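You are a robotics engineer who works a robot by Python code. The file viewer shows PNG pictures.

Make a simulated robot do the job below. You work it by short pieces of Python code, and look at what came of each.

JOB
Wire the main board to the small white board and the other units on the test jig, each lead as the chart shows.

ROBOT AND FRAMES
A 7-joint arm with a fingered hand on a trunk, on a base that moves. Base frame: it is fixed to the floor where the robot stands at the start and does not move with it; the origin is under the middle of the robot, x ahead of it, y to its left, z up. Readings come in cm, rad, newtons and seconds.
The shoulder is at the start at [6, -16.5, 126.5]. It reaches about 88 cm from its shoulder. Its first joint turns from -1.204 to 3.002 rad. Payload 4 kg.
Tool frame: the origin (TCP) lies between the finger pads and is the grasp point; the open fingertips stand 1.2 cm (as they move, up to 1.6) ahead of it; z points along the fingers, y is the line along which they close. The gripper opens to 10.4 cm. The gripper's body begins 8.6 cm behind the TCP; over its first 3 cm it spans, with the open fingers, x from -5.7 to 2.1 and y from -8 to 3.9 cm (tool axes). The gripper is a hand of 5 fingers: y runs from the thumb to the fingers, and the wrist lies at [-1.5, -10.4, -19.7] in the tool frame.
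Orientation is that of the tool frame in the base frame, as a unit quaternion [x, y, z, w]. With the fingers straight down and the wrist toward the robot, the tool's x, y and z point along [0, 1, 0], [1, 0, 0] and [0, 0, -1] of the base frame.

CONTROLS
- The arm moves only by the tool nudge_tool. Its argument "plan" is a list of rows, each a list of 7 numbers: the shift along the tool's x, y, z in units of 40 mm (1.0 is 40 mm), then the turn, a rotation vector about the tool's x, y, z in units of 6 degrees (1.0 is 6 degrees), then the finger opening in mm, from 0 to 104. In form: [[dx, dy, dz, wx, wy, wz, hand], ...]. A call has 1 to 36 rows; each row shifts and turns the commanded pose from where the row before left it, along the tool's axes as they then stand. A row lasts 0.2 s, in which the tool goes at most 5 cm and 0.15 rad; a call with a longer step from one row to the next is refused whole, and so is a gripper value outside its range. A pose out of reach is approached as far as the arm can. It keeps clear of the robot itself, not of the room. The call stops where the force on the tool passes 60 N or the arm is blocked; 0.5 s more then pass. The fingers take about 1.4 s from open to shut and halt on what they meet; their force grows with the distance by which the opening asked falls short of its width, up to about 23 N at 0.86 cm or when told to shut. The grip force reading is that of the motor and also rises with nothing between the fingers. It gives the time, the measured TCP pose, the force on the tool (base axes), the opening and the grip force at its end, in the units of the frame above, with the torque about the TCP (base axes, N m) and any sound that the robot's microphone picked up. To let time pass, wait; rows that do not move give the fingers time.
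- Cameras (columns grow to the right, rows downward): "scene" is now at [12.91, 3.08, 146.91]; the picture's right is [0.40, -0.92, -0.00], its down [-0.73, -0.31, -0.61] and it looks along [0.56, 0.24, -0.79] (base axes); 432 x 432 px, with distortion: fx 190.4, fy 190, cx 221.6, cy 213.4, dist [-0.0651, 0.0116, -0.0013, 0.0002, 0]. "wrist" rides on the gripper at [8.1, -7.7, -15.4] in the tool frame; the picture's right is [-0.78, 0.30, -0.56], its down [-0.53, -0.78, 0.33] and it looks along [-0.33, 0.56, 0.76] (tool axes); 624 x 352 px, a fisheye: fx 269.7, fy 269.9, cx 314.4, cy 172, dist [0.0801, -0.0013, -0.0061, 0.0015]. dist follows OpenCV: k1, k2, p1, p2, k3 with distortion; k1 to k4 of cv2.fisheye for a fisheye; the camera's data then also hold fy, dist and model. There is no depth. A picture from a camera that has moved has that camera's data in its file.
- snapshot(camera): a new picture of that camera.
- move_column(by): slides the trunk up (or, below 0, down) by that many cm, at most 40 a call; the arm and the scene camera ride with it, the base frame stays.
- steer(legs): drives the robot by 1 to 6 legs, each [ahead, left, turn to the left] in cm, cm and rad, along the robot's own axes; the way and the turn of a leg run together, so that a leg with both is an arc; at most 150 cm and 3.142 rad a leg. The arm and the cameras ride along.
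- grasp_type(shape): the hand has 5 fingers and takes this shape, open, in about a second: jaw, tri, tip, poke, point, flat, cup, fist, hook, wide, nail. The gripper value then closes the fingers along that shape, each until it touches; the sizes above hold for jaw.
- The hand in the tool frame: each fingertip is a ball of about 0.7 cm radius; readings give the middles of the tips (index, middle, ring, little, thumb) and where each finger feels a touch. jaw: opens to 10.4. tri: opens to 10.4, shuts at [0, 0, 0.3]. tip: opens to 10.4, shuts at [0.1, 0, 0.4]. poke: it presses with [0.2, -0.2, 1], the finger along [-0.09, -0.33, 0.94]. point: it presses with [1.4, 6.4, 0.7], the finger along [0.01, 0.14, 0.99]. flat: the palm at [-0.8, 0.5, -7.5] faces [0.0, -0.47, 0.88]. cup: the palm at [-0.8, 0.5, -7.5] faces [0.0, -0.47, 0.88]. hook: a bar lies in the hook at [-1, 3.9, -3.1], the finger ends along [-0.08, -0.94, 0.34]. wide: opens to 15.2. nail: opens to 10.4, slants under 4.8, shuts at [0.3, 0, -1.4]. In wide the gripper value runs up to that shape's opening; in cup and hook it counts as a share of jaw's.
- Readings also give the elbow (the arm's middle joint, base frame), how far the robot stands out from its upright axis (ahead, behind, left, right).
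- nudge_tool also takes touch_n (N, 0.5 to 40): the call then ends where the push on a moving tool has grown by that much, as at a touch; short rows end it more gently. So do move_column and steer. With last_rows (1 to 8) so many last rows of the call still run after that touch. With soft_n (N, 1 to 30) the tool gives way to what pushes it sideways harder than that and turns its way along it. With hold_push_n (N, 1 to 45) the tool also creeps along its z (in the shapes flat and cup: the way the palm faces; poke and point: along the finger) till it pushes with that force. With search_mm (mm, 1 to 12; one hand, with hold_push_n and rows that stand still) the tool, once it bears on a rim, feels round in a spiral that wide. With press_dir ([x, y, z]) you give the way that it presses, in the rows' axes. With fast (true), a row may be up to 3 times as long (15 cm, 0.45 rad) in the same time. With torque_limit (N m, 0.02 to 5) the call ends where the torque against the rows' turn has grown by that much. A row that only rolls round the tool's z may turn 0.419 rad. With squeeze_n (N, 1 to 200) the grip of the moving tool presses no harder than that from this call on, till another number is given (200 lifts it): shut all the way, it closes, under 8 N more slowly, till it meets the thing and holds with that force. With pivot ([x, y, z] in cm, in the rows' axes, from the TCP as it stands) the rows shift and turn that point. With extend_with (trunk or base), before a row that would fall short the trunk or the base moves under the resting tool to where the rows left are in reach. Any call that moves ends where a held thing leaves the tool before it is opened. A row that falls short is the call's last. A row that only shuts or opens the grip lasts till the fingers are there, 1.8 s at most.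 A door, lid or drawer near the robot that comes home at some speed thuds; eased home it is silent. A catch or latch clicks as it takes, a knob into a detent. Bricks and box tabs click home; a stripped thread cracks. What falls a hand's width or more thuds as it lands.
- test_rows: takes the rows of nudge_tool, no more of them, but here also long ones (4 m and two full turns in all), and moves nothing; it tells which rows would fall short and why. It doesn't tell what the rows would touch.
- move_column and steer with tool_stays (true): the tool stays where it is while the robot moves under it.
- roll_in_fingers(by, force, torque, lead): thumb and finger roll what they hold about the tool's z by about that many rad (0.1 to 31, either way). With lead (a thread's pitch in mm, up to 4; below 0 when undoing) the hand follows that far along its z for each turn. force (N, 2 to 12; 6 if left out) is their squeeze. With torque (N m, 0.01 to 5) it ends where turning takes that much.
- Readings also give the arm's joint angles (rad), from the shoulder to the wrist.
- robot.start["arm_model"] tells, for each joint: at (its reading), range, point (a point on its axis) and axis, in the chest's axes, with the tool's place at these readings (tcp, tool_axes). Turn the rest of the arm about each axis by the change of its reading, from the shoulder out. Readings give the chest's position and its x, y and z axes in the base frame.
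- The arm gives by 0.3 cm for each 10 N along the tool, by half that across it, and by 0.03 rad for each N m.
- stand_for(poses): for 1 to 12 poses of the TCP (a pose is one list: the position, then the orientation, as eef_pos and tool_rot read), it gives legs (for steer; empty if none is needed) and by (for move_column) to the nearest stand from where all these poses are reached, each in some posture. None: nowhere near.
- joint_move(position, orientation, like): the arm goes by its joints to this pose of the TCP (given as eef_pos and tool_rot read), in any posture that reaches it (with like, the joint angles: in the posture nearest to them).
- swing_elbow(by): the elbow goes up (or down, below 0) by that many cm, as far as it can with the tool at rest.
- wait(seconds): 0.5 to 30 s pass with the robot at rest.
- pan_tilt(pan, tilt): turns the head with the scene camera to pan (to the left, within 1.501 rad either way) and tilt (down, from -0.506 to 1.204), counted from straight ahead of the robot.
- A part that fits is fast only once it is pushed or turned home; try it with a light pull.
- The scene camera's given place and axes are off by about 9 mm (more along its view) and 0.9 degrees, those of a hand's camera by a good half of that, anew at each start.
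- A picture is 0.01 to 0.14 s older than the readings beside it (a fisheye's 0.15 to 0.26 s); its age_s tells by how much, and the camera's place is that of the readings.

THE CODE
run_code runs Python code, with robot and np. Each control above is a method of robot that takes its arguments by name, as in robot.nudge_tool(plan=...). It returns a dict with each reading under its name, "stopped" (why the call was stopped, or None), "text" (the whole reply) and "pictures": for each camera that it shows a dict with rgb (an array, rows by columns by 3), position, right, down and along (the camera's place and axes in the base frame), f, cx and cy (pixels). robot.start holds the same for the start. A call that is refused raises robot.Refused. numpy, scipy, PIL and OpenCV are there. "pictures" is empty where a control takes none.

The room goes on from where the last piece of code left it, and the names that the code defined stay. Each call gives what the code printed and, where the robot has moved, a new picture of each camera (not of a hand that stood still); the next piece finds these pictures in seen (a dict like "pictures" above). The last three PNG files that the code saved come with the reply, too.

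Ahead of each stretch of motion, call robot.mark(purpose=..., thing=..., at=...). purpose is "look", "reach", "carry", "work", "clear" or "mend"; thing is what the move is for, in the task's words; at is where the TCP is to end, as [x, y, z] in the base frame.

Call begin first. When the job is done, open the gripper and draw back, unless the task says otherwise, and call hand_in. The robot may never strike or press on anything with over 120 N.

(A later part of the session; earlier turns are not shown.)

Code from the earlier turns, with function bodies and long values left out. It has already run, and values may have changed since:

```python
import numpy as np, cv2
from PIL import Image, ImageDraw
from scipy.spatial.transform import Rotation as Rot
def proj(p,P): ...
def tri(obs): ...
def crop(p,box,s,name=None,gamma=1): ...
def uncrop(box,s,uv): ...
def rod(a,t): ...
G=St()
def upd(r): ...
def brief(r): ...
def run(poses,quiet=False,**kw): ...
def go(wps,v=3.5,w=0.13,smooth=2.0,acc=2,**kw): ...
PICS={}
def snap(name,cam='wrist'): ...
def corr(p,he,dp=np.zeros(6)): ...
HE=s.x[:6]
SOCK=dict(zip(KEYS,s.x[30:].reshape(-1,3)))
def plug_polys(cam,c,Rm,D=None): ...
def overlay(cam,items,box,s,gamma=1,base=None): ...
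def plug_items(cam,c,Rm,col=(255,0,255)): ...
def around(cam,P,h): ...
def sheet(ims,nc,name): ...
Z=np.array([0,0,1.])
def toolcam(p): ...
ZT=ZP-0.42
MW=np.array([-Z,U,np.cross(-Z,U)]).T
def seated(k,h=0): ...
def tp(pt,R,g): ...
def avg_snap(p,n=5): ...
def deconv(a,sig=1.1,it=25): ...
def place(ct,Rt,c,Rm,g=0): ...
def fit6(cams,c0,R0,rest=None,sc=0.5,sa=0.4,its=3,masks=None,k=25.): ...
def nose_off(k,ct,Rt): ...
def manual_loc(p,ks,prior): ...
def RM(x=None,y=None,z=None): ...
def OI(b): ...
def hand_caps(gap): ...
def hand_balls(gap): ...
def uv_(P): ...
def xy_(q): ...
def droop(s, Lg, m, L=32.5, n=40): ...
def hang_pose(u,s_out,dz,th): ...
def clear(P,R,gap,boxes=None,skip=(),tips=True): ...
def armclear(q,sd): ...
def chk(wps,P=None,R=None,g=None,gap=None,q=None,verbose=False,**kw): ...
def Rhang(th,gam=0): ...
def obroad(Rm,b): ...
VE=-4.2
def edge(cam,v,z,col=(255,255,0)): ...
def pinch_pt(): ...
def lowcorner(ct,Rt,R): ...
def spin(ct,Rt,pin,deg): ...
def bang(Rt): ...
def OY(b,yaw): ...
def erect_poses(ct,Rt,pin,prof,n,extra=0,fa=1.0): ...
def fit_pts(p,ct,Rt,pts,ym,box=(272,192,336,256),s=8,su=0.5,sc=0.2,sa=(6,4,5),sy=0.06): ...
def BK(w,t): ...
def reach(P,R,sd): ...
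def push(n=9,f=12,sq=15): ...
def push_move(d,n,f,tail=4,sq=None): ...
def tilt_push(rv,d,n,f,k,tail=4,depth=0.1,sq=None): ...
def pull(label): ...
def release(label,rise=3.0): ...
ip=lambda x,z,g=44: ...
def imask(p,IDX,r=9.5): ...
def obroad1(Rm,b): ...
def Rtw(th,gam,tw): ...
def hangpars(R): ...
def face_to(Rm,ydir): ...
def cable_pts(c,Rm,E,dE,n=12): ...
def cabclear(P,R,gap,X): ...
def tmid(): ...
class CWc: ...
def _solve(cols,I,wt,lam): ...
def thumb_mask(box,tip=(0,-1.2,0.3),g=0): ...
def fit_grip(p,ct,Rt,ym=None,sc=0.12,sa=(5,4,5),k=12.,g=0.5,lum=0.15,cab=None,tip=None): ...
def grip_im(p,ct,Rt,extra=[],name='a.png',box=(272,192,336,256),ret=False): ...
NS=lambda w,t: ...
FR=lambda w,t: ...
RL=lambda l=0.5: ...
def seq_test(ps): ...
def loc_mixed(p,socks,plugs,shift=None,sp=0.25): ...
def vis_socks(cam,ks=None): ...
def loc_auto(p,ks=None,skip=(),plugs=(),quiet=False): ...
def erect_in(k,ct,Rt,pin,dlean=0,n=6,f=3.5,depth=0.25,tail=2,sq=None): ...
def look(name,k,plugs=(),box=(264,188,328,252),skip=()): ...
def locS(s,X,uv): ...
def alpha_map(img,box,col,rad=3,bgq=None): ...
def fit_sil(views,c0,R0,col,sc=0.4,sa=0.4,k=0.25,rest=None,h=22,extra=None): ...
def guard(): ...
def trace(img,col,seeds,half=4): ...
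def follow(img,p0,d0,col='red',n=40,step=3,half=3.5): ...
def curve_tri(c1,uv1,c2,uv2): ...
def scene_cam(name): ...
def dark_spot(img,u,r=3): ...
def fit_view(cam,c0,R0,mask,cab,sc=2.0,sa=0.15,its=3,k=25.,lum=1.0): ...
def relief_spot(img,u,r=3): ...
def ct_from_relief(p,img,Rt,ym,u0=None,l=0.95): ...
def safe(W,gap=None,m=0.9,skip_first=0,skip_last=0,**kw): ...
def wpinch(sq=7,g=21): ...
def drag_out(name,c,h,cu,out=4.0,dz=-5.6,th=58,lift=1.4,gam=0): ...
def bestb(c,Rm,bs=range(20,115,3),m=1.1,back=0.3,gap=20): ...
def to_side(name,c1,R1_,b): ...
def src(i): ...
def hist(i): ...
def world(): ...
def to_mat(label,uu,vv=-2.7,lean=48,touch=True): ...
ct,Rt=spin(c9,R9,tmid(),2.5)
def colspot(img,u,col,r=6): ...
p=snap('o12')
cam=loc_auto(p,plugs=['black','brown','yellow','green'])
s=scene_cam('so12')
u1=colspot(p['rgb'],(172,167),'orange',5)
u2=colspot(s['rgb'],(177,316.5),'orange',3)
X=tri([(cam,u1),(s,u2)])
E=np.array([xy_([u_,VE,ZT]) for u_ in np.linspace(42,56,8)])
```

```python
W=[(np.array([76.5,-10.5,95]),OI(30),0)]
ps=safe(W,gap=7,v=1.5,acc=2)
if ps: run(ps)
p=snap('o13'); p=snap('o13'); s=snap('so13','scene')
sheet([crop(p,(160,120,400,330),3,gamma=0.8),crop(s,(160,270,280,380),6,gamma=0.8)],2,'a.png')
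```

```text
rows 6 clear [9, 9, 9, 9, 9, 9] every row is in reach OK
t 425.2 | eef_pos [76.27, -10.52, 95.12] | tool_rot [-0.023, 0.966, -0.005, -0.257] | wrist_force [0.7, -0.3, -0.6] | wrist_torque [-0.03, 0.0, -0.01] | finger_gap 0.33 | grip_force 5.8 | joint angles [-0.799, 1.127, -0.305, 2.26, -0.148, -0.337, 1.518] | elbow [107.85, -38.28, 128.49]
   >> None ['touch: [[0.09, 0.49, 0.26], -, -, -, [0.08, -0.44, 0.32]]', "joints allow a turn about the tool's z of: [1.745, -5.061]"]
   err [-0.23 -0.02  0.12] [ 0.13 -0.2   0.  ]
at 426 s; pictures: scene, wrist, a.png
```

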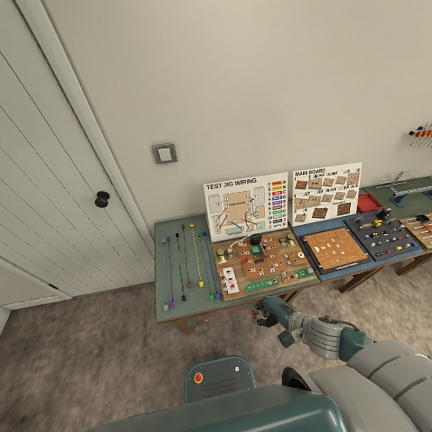

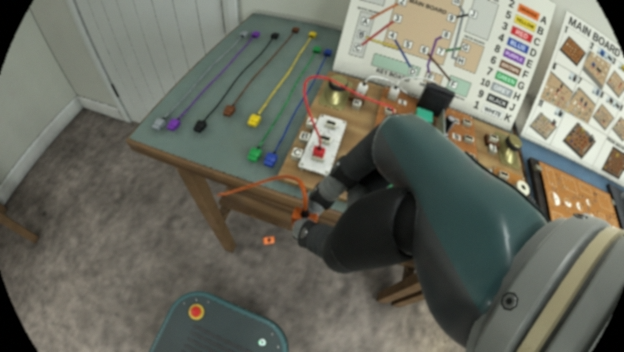

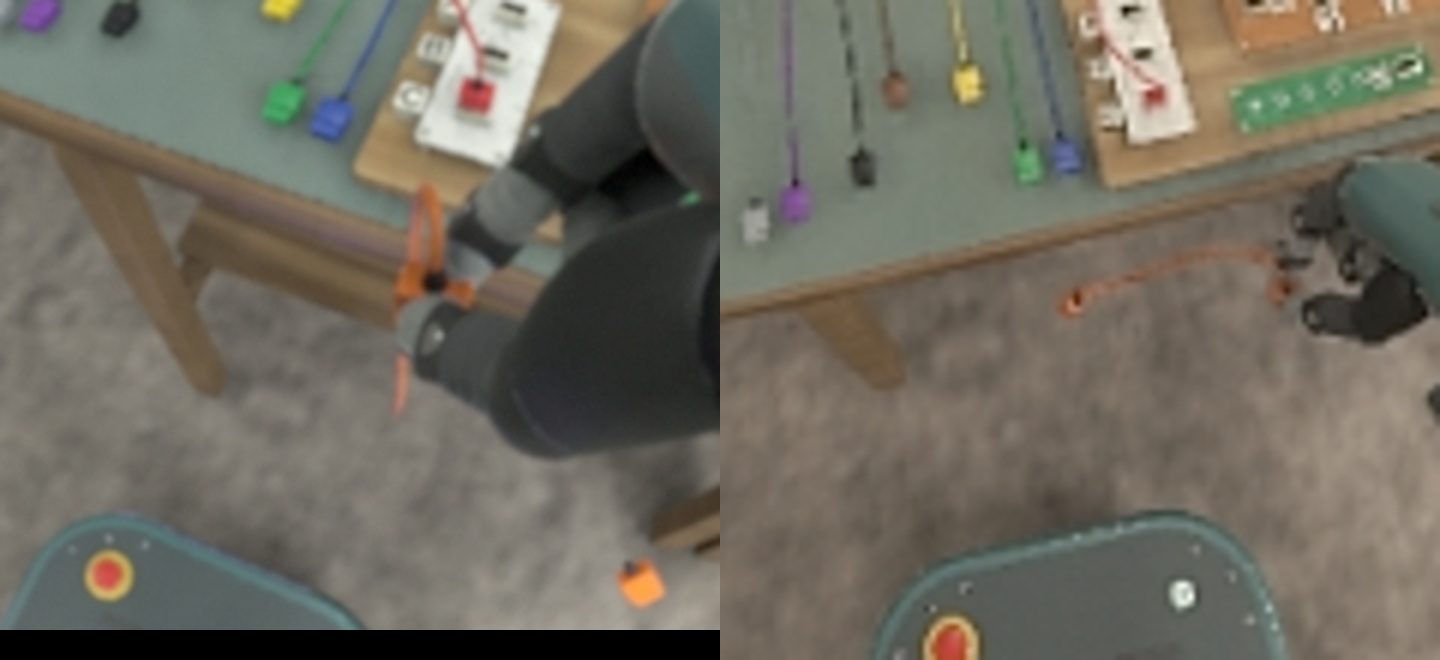

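```python
r=upd(robot.wait(seconds=2)); brief(r)
ims=[]
for i in range(4):
    p=snap('o14'); ims.append(crop(p,(200,150,400,330),3,gamma=0.8))
s=snap('so14','scene')
sheet(ims+[crop(s,(180,280,280,370),6,gamma=0.8)],3,'a.png')
```

```text
t 431.7 | eef_pos [76.27, -10.51, 95.13] | tool_rot [-0.023, 0.966, -0.005, -0.257] | wrist_force [0.9, -0.6, 0.0] | wrist_torque [-0.01, 0.01, 0.02] | finger_gap 0.42 | grip_force 6.2 | joint angles [-0.799, 1.127, -0.305, 2.26, -0.148, -0.337, 1.518] | elbow [107.85, -38.28, 128.49]
   >> None ['mean force: [0.42, -0.03, -0.19]', 'touch: [[0.06, 0.49, 0.29], -, -, -, [0.13, -0.52, 0.29]]']
at 432 s; pictures: scene, wrist, a.png
```

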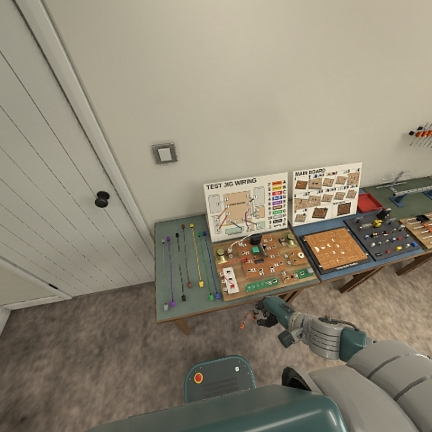

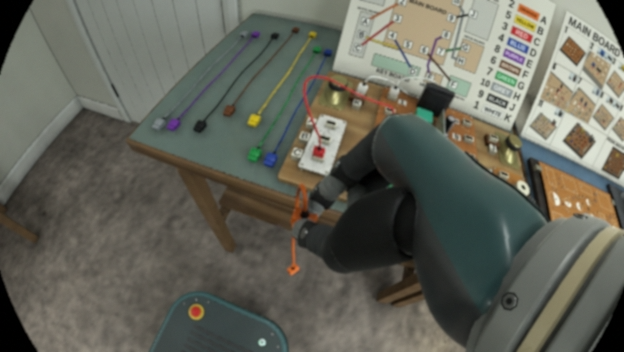

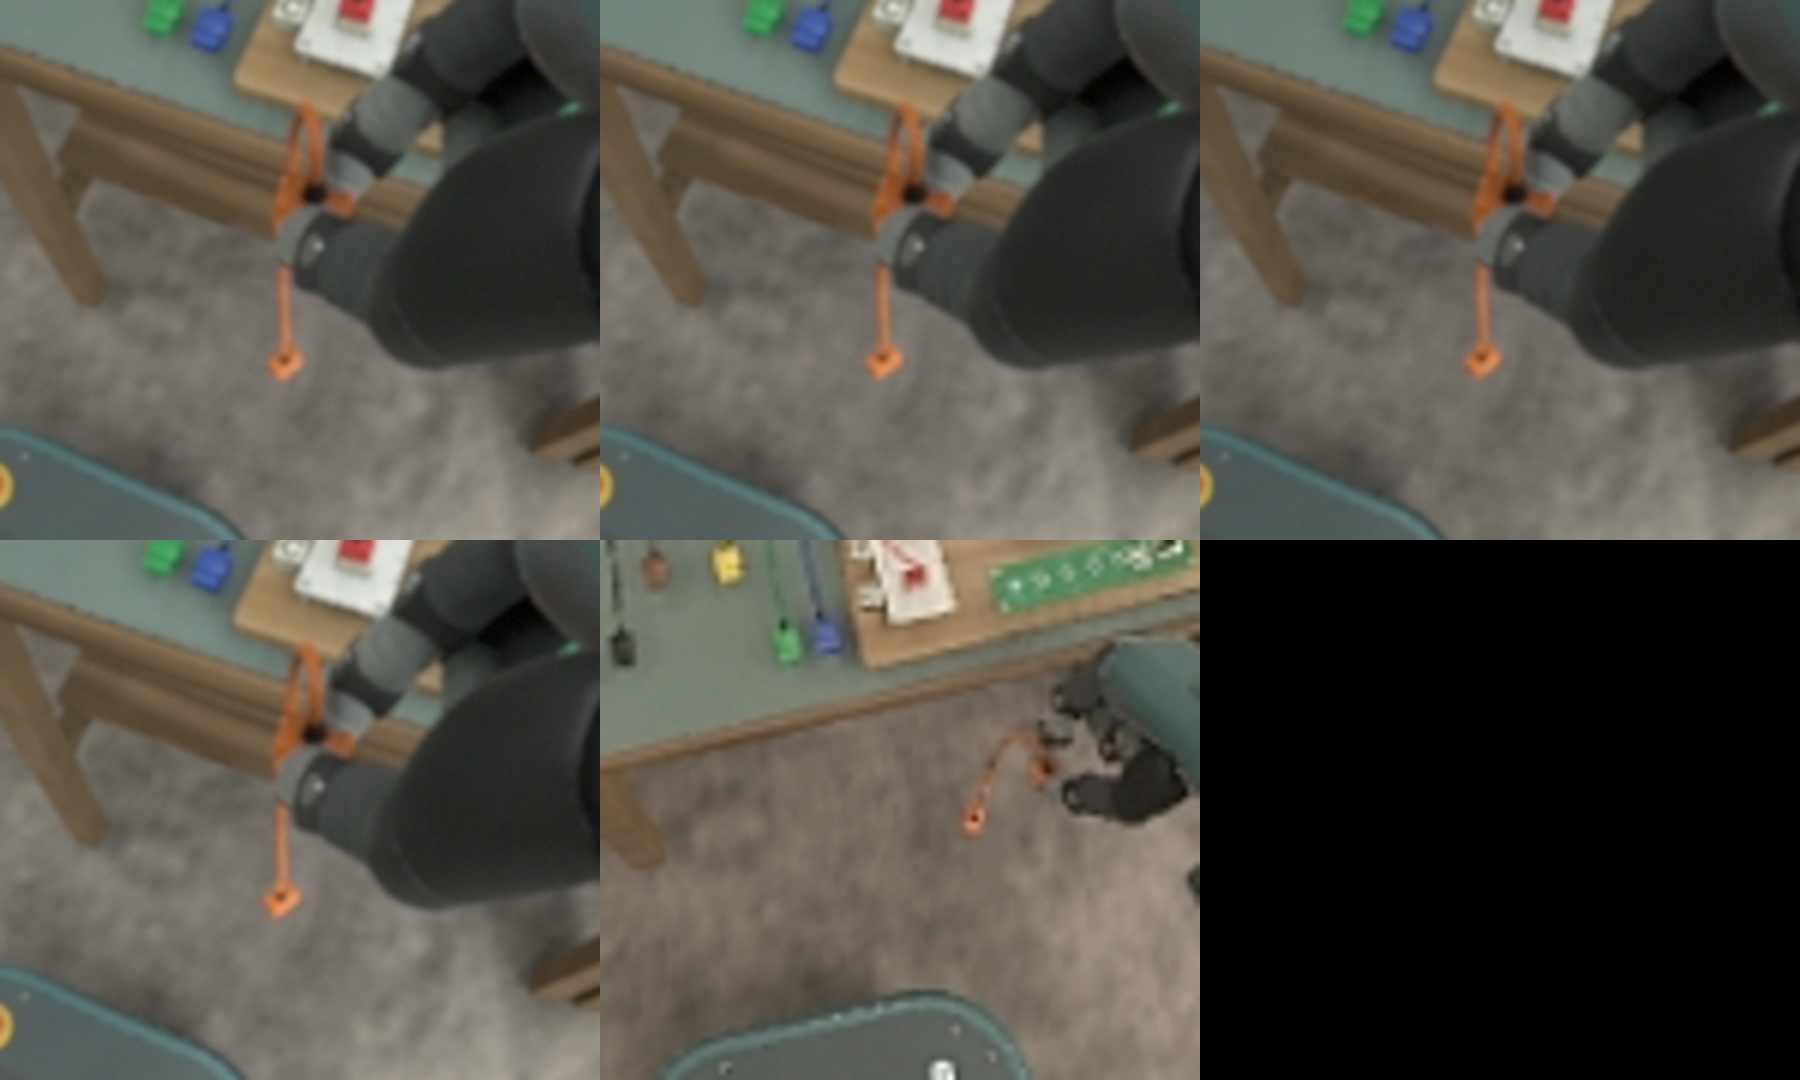

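```python
p=snap('o14'); cam=loc_auto(p,plugs=['green','blue','yellow']); s=scene_cam('so14')
u1=colspot(p['rgb'],(294,270),'orange',5); u2=colspot(s['rgb'],(242,326.5),'orange',3); X,_=tri([(cam,u1),(s,u2)]); print(uv_(X),_,uv_(G.P))
cam['rgb']=avg_snap(p,3).astype(np.uint8)
res=[]
for tw in (0,45,90,135):
    c_,R_,e=fit6([cam],X,Rtw(89,0,tw),sc=0.5,sa=0.6); res.append((e,c_,R_)); print(tw,uv_(c_),hangpars(R_),e)
e,cf,Rf=min(res,key=lambda t:t[0])
sheet([overlay(cam,plug_items(cam,cf,Rf),around(cam,cf,14),16,0.8),crop(deconv(cam['rgb'].astype(float),it=10),around(cam,cf,14),16,gamma=0.8),overlay(s,plug_items(s,cf,Rf),around(s,cf,7),32,0.8)],3,'a.png')
```

```text
loc d [-0.01 -0.12 -0.  ] {'green': 0.2, 'blue': 0.2, 'yellow': 0.3}
scene shift [-0.4 -0.4]
[ 74.51 -11.64  69.25] [array([ 0.7, -0.7]), array([-0.1,  0.4])] [ 75.69 -14.08  95.13]
0 [ 74.47 -11.74  69.24] droop 84 gam -60 t-yaw 60 t_z 0.10 1.4160110977005533
45 [ 74.6  -11.72  68.8 ] droop 63 gam 54 t-yaw -39 t_z 0.44 3.0096658844527817
90 [ 74.5  -11.76  69.26] droop 85 gam -68 t-yaw 61 t_z -0.08 1.5515913672444976
135 [ 74.48 -11.79  69.33] droop 85 gam -117 t-yaw 60 t_z -0.05 1.2862627960445154
at 433 s; pictures: a.png
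```

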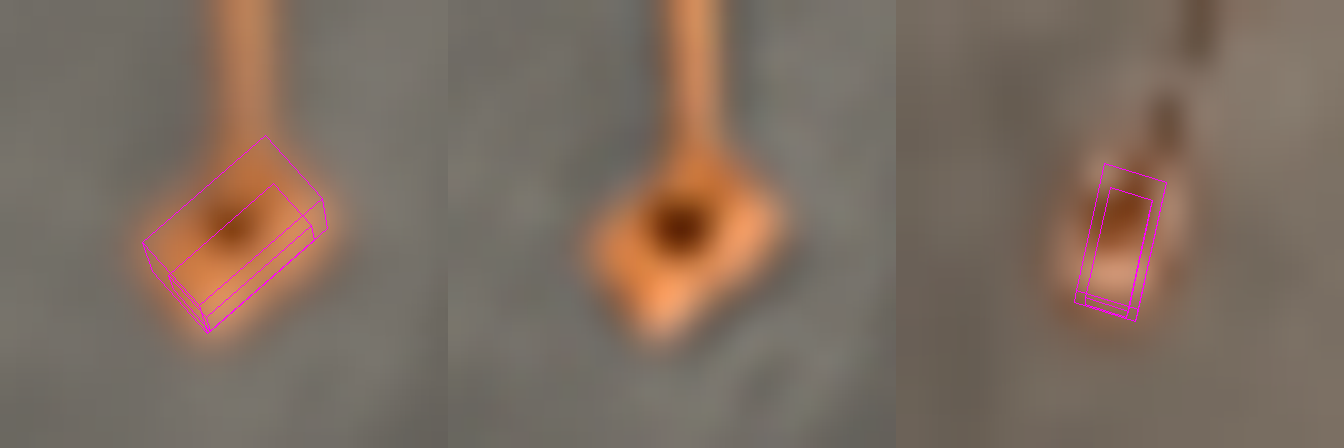

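```python
sheet([crop(cam,(280,55,420,175),6,gamma=0.8),crop(s,(205,235,275,295),12,gamma=0.8)],2,'a.png')
```

```text
at 433 s; pictures: a.png
```

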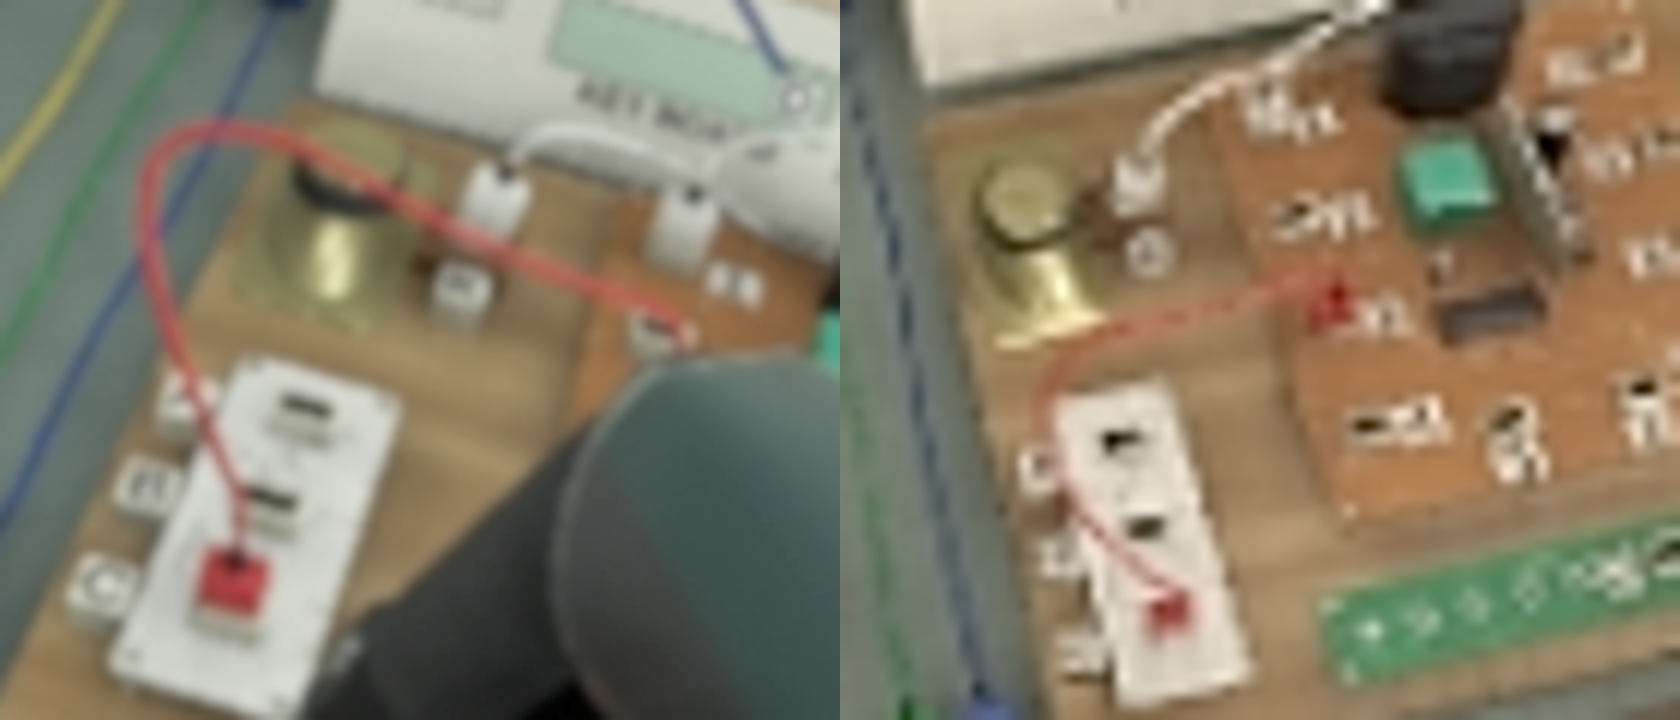

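```python
uv1=uncrop((280,55,420,175),6,[(240,540),(238,490),(205,410),(170,330),(150,260),(145,200),(160,150),(210,128),(270,137),(340,175),(420,215),(510,258),(600,292),(660,312),(688,340)])
uv2=uncrop((205,235,275,295),12,np.array([(1175,600),(1145,575),(1110,540),(1075,495),(1052,450),(1047,400),(1065,360),(1110,333),(1180,312),(1250,293),(1310,275),(1335,285)])-[840,0])
Xr=curve_tri(cam,uv1,s,uv2); print(uv_(Xr).round(1))
```

```text
[[72.9  3.4 81.8]
 [72.2  8.5 75.6]
 [71.5 10.3 75.6]
 [72.   1.2 88.1]
 [71.3  4.9 84.2]
 [69.7  4.5 91.7]
 [70.1  6.9 90.7]
 [71.1  8.5 89.7]
 [72.7  9.7 88.3]
 [74.8 10.5 87.2]
 [77.2 11.1 86.2]
 [79.7 11.5 85.7]
 [81.3 11.4 85.8]]
at 433 s; pictures: none, as the robot has not moved
```

```python
for dz,out,th in ((8,3.4,76),(10,3.0,83),(12,2.7,87),(14,2.5,89),(17,2.4,90)):
    o=[]
    for tw in (-80,-60,-45,-30,-15,0,20,40):
        Rm=Rot.from_rotvec(np.radians(tw)*-Rhang(th)[:,0]).as_matrix()@Rhang(th); c_=xy_([76,VE-out,ZT-dz])
        o.append((hangpars(Rm).split()[5],bestb(c_,Rm,m=0.9,bs=range(14,125,3))))
    print(dz,o)
for k in ['2','5','4','D','6','F','E','8','7','G','H','10','9','J','A','B']:
    print(k,[(b,clear(*tp(SOCK[k]+0.75*Z,OI(b),7),tips=False)[0]) for b in (15,25,35,45)])
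```

```text
8 [('-80', 17), ('-61', 29), ('-46', 44), ('-31', 59), ('-15', 74), ('0', 80), ('21', 86), ('41', 110)]
10 [('-80', 14), ('-60', 23), ('-45', 35), ('-30', 47), ('-15', 59), ('0', 65), ('20', 80), ('40', 116)]
12 [('-80', 14), ('-60', 20), ('-45', 26), ('-30', 35), ('-15', 44), ('0', 50), ('20', 74), ('40', 119)]
14 [('-80', 14), ('-60', 14), ('-45', 14), ('-30', 17), ('-15', 23), ('0', 29), ('20', 65), ('40', 122)]
17 [('-80', 26), ('-60', 17), ('-45', 14), ('-30', 14), ('-15', 14), ('0', 14), ('20', 14), ('40', 122)]
2 [(15, -0.06), (25, -0.42), (35, -0.58), (45, -1.25)]
5 [(15, 1.7), (25, 1.24), (35, 0.89), (45, 0.62)]
4 [(15, 1.01), (25, 0.98), (35, 0.93), (45, 0.29)]
D [(15, 1.8), (25, 1.72), (35, 1.47), (45, 0.43)]
6 [(15, 1.79), (25, 1.7), (35, 1.55), (45, 0.54)]
F [(15, 0.7), (25, 0.44), (35, 0.18), (45, -0.41)]
E [(15, 1.63), (25, 1.43), (35, 1.22), (45, 0.49)]
8 [(15, 1.8), (25, 1.71), (35, 1.59), (45, 0.72)]
7 [(15, 1.81), (25, 1.72), (35, 1.6), (45, 0.61)]
G [(15, 1.29), (25, 0.95), (35, 0.56), (45, -0.18)]
H [(15, 1.67), (25, 0.98), (35, 0.22), (45, -0.59)]
10 [(15, 1.8), (25, 1.71), (35, 1.02), (45, 0.21)]
9 [(15, 1.79), (25, 1.71), (35, 0.84), (45, -0.15)]
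J [(15, 0.82), (25, 0.57), (35, 0.31), (45, -0.28)]
A [(15, 1.54), (25, 1.44), (35, 0.69), (45, -0.47)]
B [(15, -0.05), (25, -0.14), (35, -0.24), (45, -0.25)]
at 433 s; pictures: none, as the robot has not moved
```

```python
k='A'; hv=place(ct,Rt,seated(k,0.71+0.9),MW); RA=hv[1]
def at_(q,R,g=0): return (xy_(q)-R.apply(ct),R,g)
W=[at_([70.5,-8.5,90],OI(29)),at_([72,-3.5,89.3],OI(28)),at_([75.2,0.5,88.3],OI(26)),at_([75.9,3.6,86.3],RA),at_([75.4,6.2,84.3],RA),hv]
ps=safe(W,gap=7,v=2.0,acc=3,m=0.9,smooth=1.5)
XR=np.array([xy_(q) for q in [(73.2,2,83.5),(73,1.7,85.5),(72,1.3,88),(70.6,2.6,90.6),(69.7,4.5,91.7),(70.1,6.9,90.7),(71.1,8.5,89.7),(72.7,9.7,88.3),(74.8,10.5,87.2),(77.2,11.1,86.2),(79.7,11.5,85.7),(81.3,11.4,85.8)]])
print([cabclear(p_,r_,7,XR) for p_,r_,g_ in ps] if ps else None)
grip_im(p,ct,Rt)
```

```text
rows 19 clear [9, 9, 9, 9, 9, 9, 9, 7.73, 6.46, 5.48, 4.76, 4.24, 3.42, 2.55, 2.06, 2.14, 1.62, 1.43, 1.36] every row is in reach OK
[(14.93, [0.2, 2.0, -1.2]), (14.05, [0.2, 2.0, -1.2]), (12.6, [0.2, 2.0, -1.2]), (10.9, [0.2, 2.0, -1.2]), (9.15, [-0.9, 3.2, -3.2]), (7.42, [-0.9, 3.2, -3.2]), (5.89, [-0.9, 3.2, -3.2]), (4.37, [0.2, 2.0, -1.2]), (2.89, [0.1, 1.5, -0.2]), (1.72, [0.0, 1.2, 0.4]), (1.65, [0.0, 1.2, 0.4]), (2.42, [0.0, 1.2, 0.4]), (2.13, [0.0, -1.2, 0.4]), (2.09, [0.0, -1.2, 0.4]), (1.77, [0.6, 2.9, -3.4]), (0.08, [-0.9, 3.2, -3.2]), (-0.4, [0.6, 2.9, -3.4]), (-0.41, [-2.7, 2.4, -3.6]), (-0.48, [-2.7, 2.0, -3.6])]
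at 433 s; pictures: scene, wrist, a.png
```

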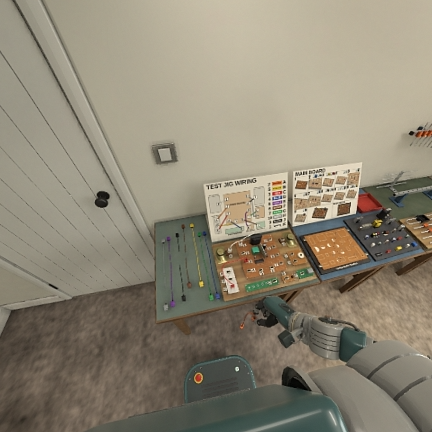

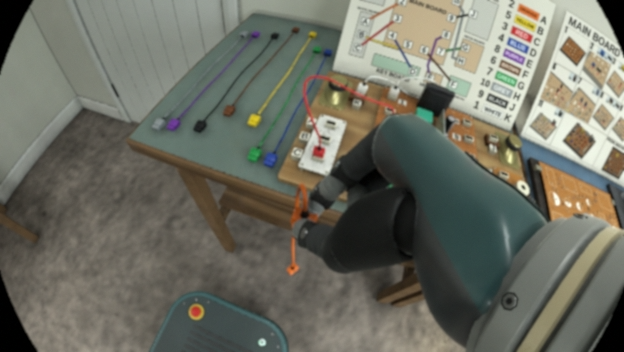

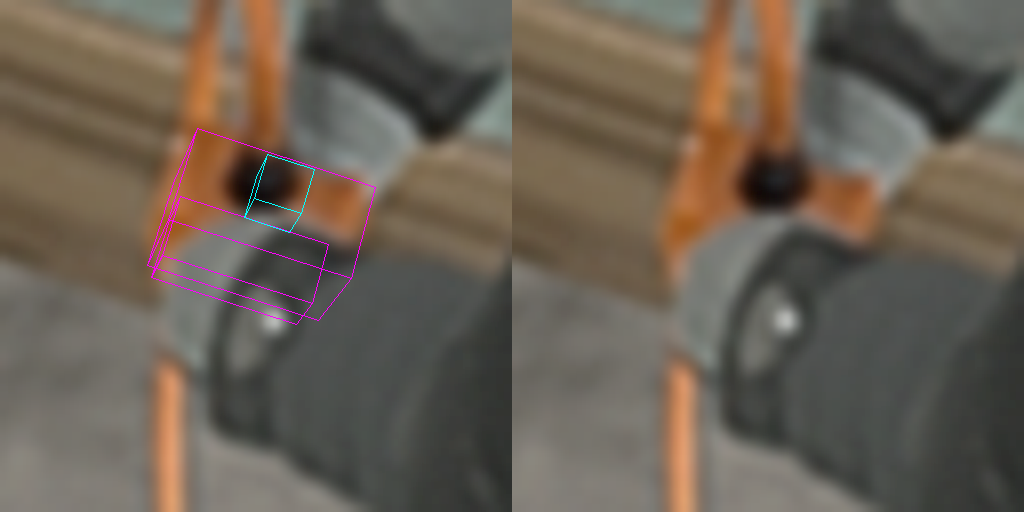

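```python
robot.mark(purpose="carry",thing="orange lead, near plug, to socket A",at=hv[0].tolist())
r=run(ps); print(r['fingertips'])
p=snap('tmp'); p=look('o15',k,plugs=['green','blue','yellow','black','brown'],box=(272,192,336,256),skip='B')
```

```text
t 437.2 | eef_pos [73.3, 12.65, 83.54] | tool_rot [0.013, 0.981, -0.027, -0.189] | wrist_force [0.6, -0.3, 0.9] | wrist_torque [0.0, -0.03, -0.02] | finger_gap 0.24 | grip_force 6.0 | joint angles [0.312, 0.747, -0.991, 1.536, 0.419, -0.513, 1.084] | elbow [99.1, -19.59, 116.12]
   >> None ['touch: [[0.08, 0.3, 0.28], -, -, -, [-0.1, -0.58, 0.26]]', "joints allow a turn about the tool's z of: [3.142, -0.349]"]
   err [ 0.25  0.07 -0.1 ] [ 0.02 -0.25  0.21]
[[0.12, 0.52, 0.31], [-0.86, -0.23, -5.92], [-2.41, -0.42, -6.52], [-3.74, -0.57, -7.03], [-0.23, -0.79, 0.22]]
loc d [0.16 0.   0.01] {'4': 0.0, 'green': 0.2, 'blue': 0.4, 'yellow': 0.2, 'black': 0.9, 'brown': 0.9}
nose [0.3  0.01 0.66] pinch over socket [ 0.55 -0.04  2.01]
at 438 s; pictures: scene, wrist, a.png
```

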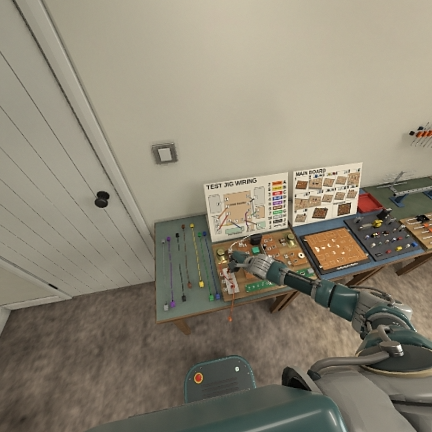

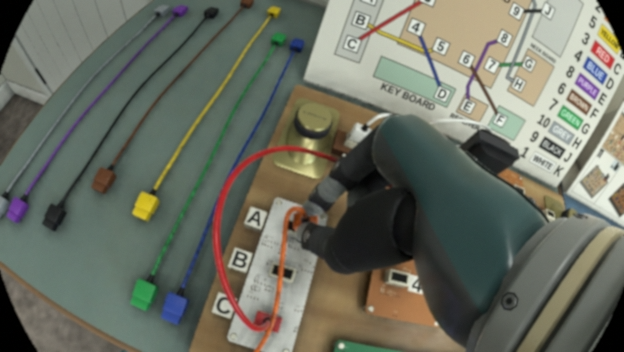

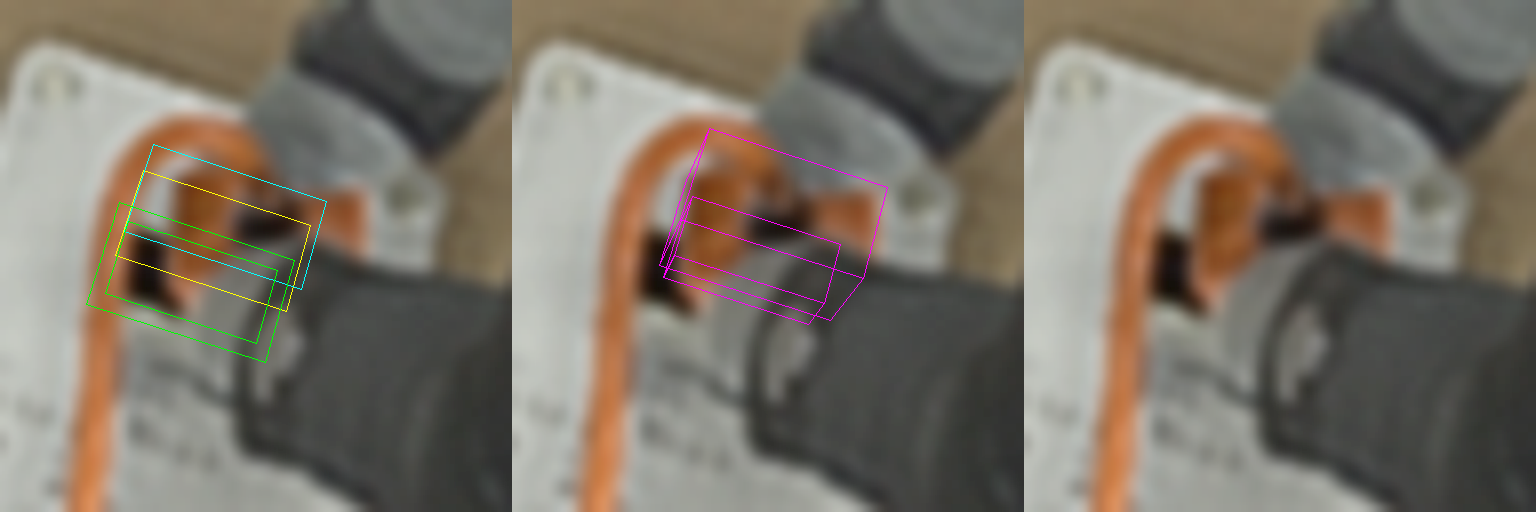

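```python
ns=['o8','o9','o10','o11','o12','o13','o14','o15']
ims=[]
for n in ns:
    q=PICS[n]; im=crop(deconv(q['rgb'].astype(float),it=6),(284,198,328,242),10,gamma=0.65); ImageDraw.Draw(im).text((4,4),n+' %.2f'%q['gap'],fill=(255,255,0)); ims.append(im)
    print(n,q['gap'],q['tips'][0],q['tips'][4])
sheet(ims,4,'a.png')
for n in ['r8','r45','r46','r47']:
    if n in PICS: q=PICS[n]; print(n,q['gap'],q['tips'][0],q['tips'][4])
sheet([crop(deconv(PICS[n]['rgb'].astype(float),it=6),(284,198,328,242),10,gamma=0.65) for n in ['r8','r45','r46','r47'] if n in PICS],4,'b.png')
```

```text
o8 0.57 [0.15, 0.56, 0.28] [0.08, -0.82, 0.2]
o9 0.6 [0.22, 0.6, 0.3] [0.24, -0.85, 0.23]
o10 0.36 [0.14, 0.72, 0.48] [0.15, -0.72, 0.23]
o11 0.33 [0.05, 0.72, 0.35] [0.15, -0.72, 0.23]
o12 0.33 [0.05, 0.72, 0.35] [0.15, -0.72, 0.23]
o13 0.33 [0.05, 0.72, 0.35] [0.15, -0.72, 0.23]
o14 0.42 [0.02, 0.65, 0.32] [0.15, -0.72, 0.23]
o15 0.24 [0.12, 0.52, 0.31] [-0.23, -0.79, 0.22]
r8 0.27 [0.21, 0.4, 0.37] [-0.12, -0.96, 0.21]
r45 0.62 [0.22, 0.87, 0.33] [0.09, -1.14, 0.32]
r46 0.59 [0.22, 0.87, 0.33] [0.09, -1.14, 0.32]
r47 0.44 [0.11, 0.87, 0.41] [0.09, -1.14, 0.32]
at 438 s; pictures: a.png, b.png
```

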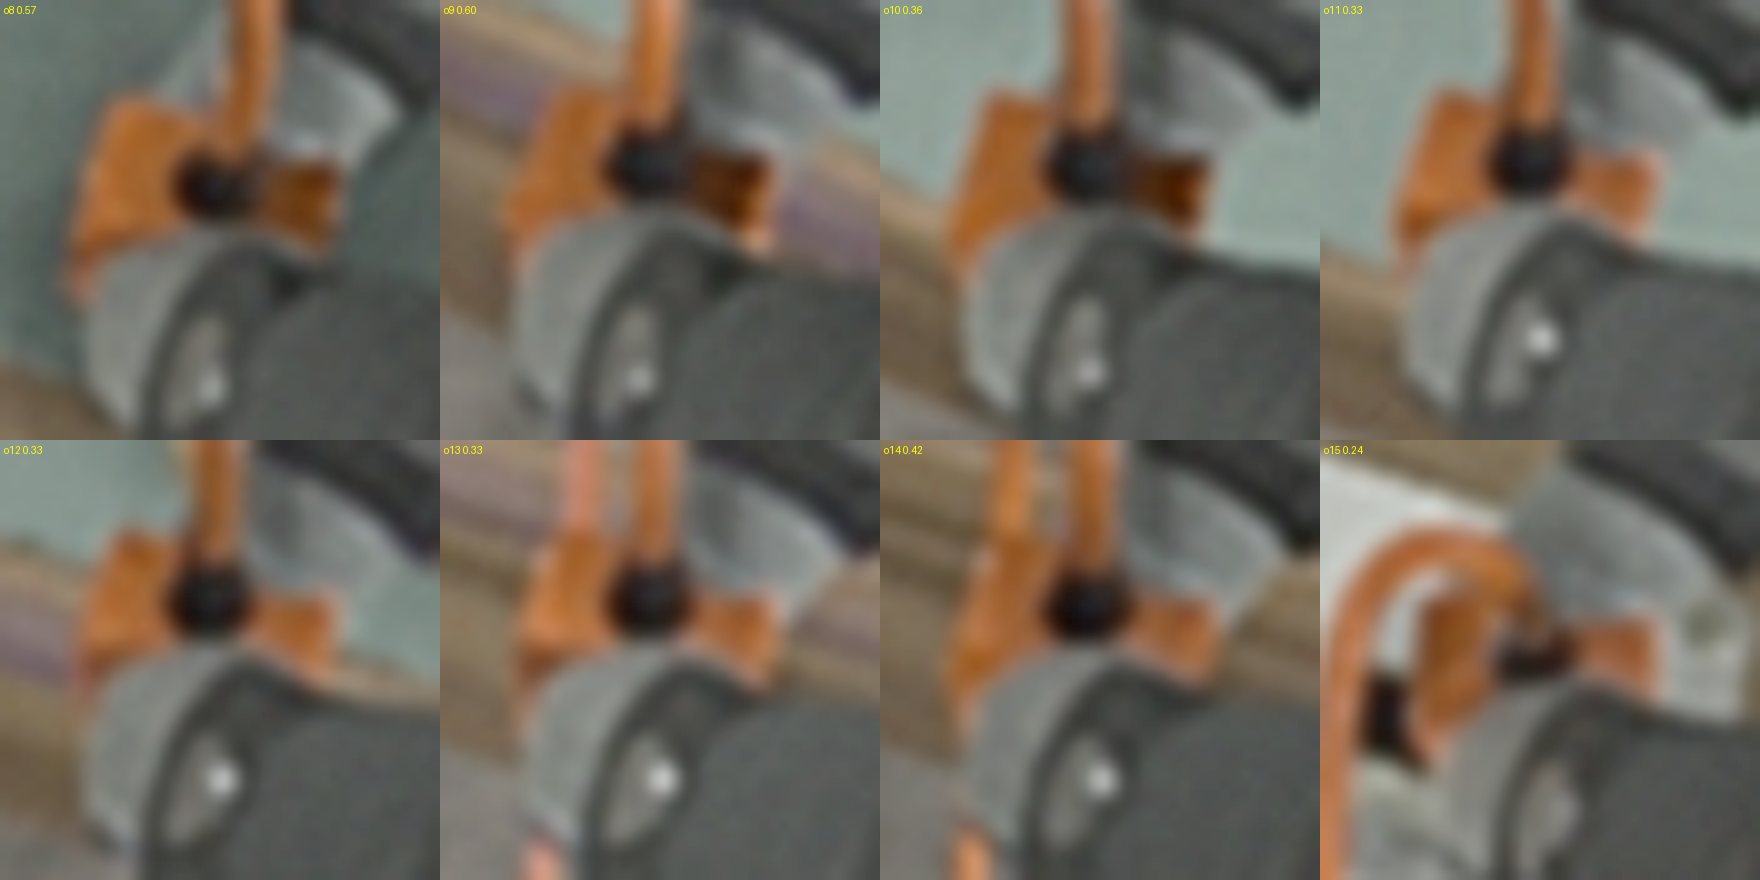

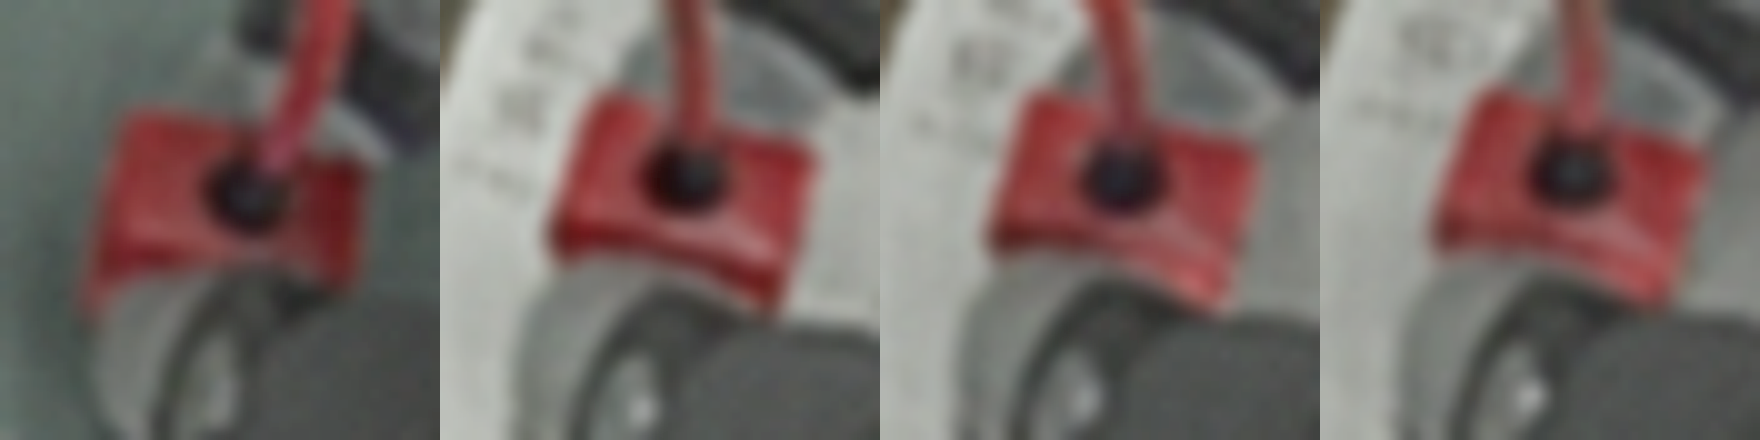

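```python
p=PICS['o15']; bx=(284,198,328,242)
d=deconv(avg_snap(p,5),it=10)
pts=[(BK(-1,-1),(102,160)),(BK(1,-1),(340,182)),(FR(-1,1),(97,297)),(NS(-1,1),(115,328)),(RL(0.3),(220,222))]
c9,R9=fit_pts(p,ct,Rt,pts,tmid()[1],box=bx,s=10,sa=(12,8,10),sy=0.1)
print('pin in plug',R9.T@(tmid()-c9)); print('l world',uv_(G.R.apply(R9[:,0])),'w',uv_(G.R.apply(R9[:,1])),'nose',nose_off(k,c9,R9))
tc=toolcam(p)
sheet([overlay(tc,[((0,255,255) if l==1 else (255,0,255),uv) for l,uv in plug_polys(tc,c9,R9)],bx,16,0.6,base=d),crop(d,bx,16,gamma=0.6)],2,'a.png')
```

```text
held c [ 0.05 -0.2   0.41] b 29.5 tilt 11.2 twist 11.9 nose [-0.62  0.07  1.59] [ 0.4 -0.5  0.   0.  -0.1  1.7 -0.1 -1.2 -0.3 -0.2]
pin in plug [-0.08  0.13 -0.05]
l world [ 0.14  0.13 -0.98] w [0.98 0.16 0.15] nose [0.63 0.07 0.54]
at 438 s; pictures: a.png
```

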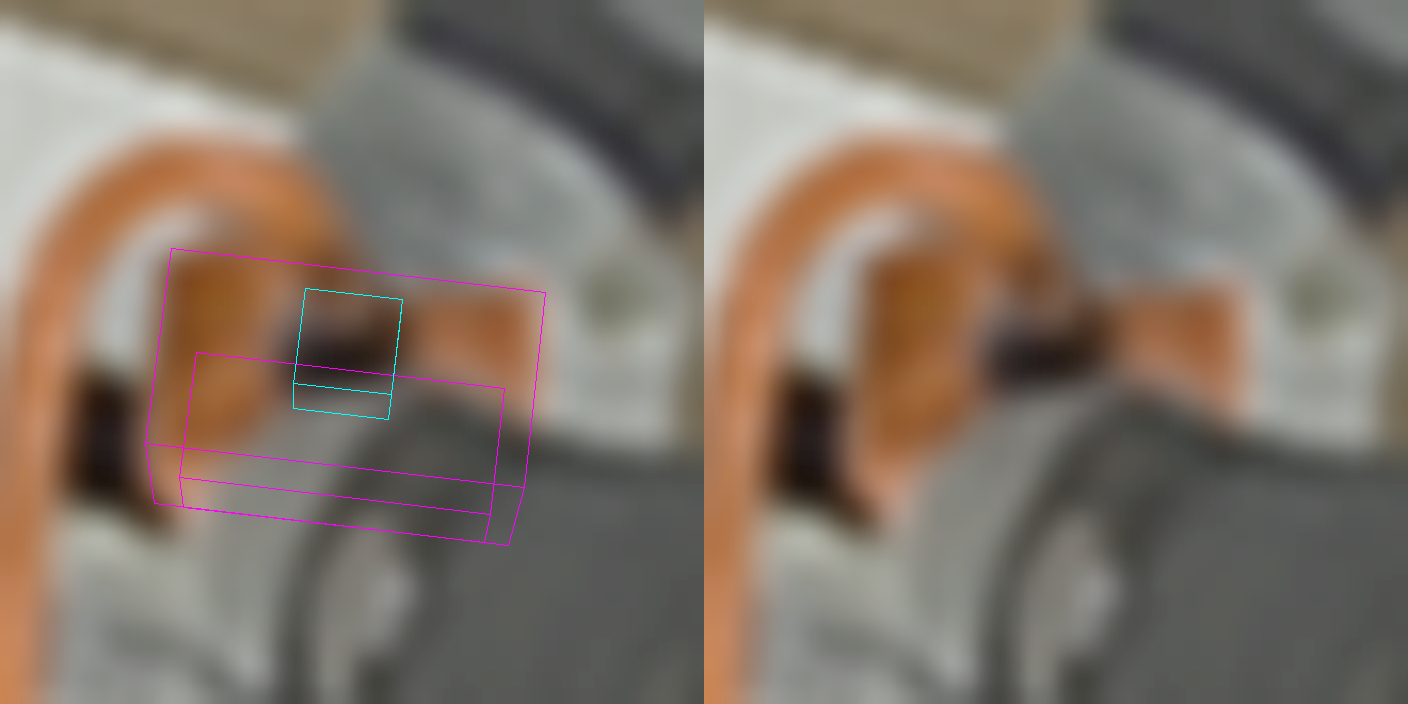

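```python
Rt=(Rot.from_matrix(R9)*Rot.from_rotvec([0,0,0])).as_matrix(); ct=c9.copy()
def retilt(ct,Rt,tilt=None,b=None,twist=None,pt=-0.7):
    """change one angle, keeping the point pt (along l) where it is"""
    K=ct+pt*Rt[:,0]; R=Rt.copy()
    for i in range(3):
        if tilt is not None: a=np.radians(tilt)-np.arcsin(R[1,0]); R=R@rod(np.array([0,1.,0]),-a*np.sign(R[1,2]))
        if twist is not None: a=np.radians(twist)-np.arcsin(R[1,1]); R=R@rod(np.array([1.,0,0]),a*np.sign(R[1,2]))
        if b is not None: R=rod(np.array([0,1.,0]),np.radians(bang(R)-b))@R
    return K-pt*R[:,0],R
def hp(Rt): return 'b %.1f tilt %.1f twist %.1f'%(bang(Rt),np.degrees(np.arcsin(Rt[1,0])),np.degrees(np.arcsin(Rt[1,1])))
ct,Rt=retilt(ct,Rt,tilt=8,b=28.5); print(ct,hp(Rt))
w1=place(ct,Rt,seated(k,0.71+0.4),MW); print(clear(w1[0],w1[1],7))
robot.mark(purpose="work",thing="orange lead, plug into socket A",at=place(ct,Rt,seated(k),MW)[0].tolist())
r=go([w1],v=0.5,w=0.08,acc=1,squeeze_n=8); print(r['fingertips'])
p=snap('tmp'); p=look('o16',k,plugs=['green','blue','yellow','black','brown'],box=(272,192,336,256))
```

```text
[ 0.06 -0.24  0.42] b 28.5 tilt 8.0 twist 11.9
(1.02, 'SA', [0.0, 1.2, 0.4])
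t 438.9 | eef_pos [72.88, 12.82, 83.39] | tool_rot [0.097, 0.962, -0.046, -0.249] | wrist_force [-0.6, -0.4, 0.5] | wrist_torque [0.0, 0.01, 0.03] | finger_gap 0.03 | grip_force 7.8 | joint angles [0.264, 0.721, -0.916, 1.52, 0.463, -0.52, 1.197] | elbow [98.66, -20.62, 115.28]
   >> None ['touch: [[0.17, 0.33, 0.28], -, -, -, [-0.18, -0.58, 0.32]]', "joints allow a turn about the tool's z of: [2.793, -2.094]"]
   err [-0.12  0.12  0.15] [ 0.11 -0.15 -0.14]
[[0.18, 0.4, 0.34], [-0.86, -0.23, -5.92], [-2.41, -0.42, -6.52], [-3.74, -0.57, -7.03], [-0.29, -0.84, 0.3]]
loc d [ 0.2   0.06 -0.  ] {'green': 0.1, 'blue': 0.5, 'yellow': 0.3, 'black': 1.2, 'brown': 0.3}
nose [ 0.   -0.01  0.45] pinch over socket [0.14 0.09 1.89]
at 439 s; pictures: scene, wrist, a.png
```

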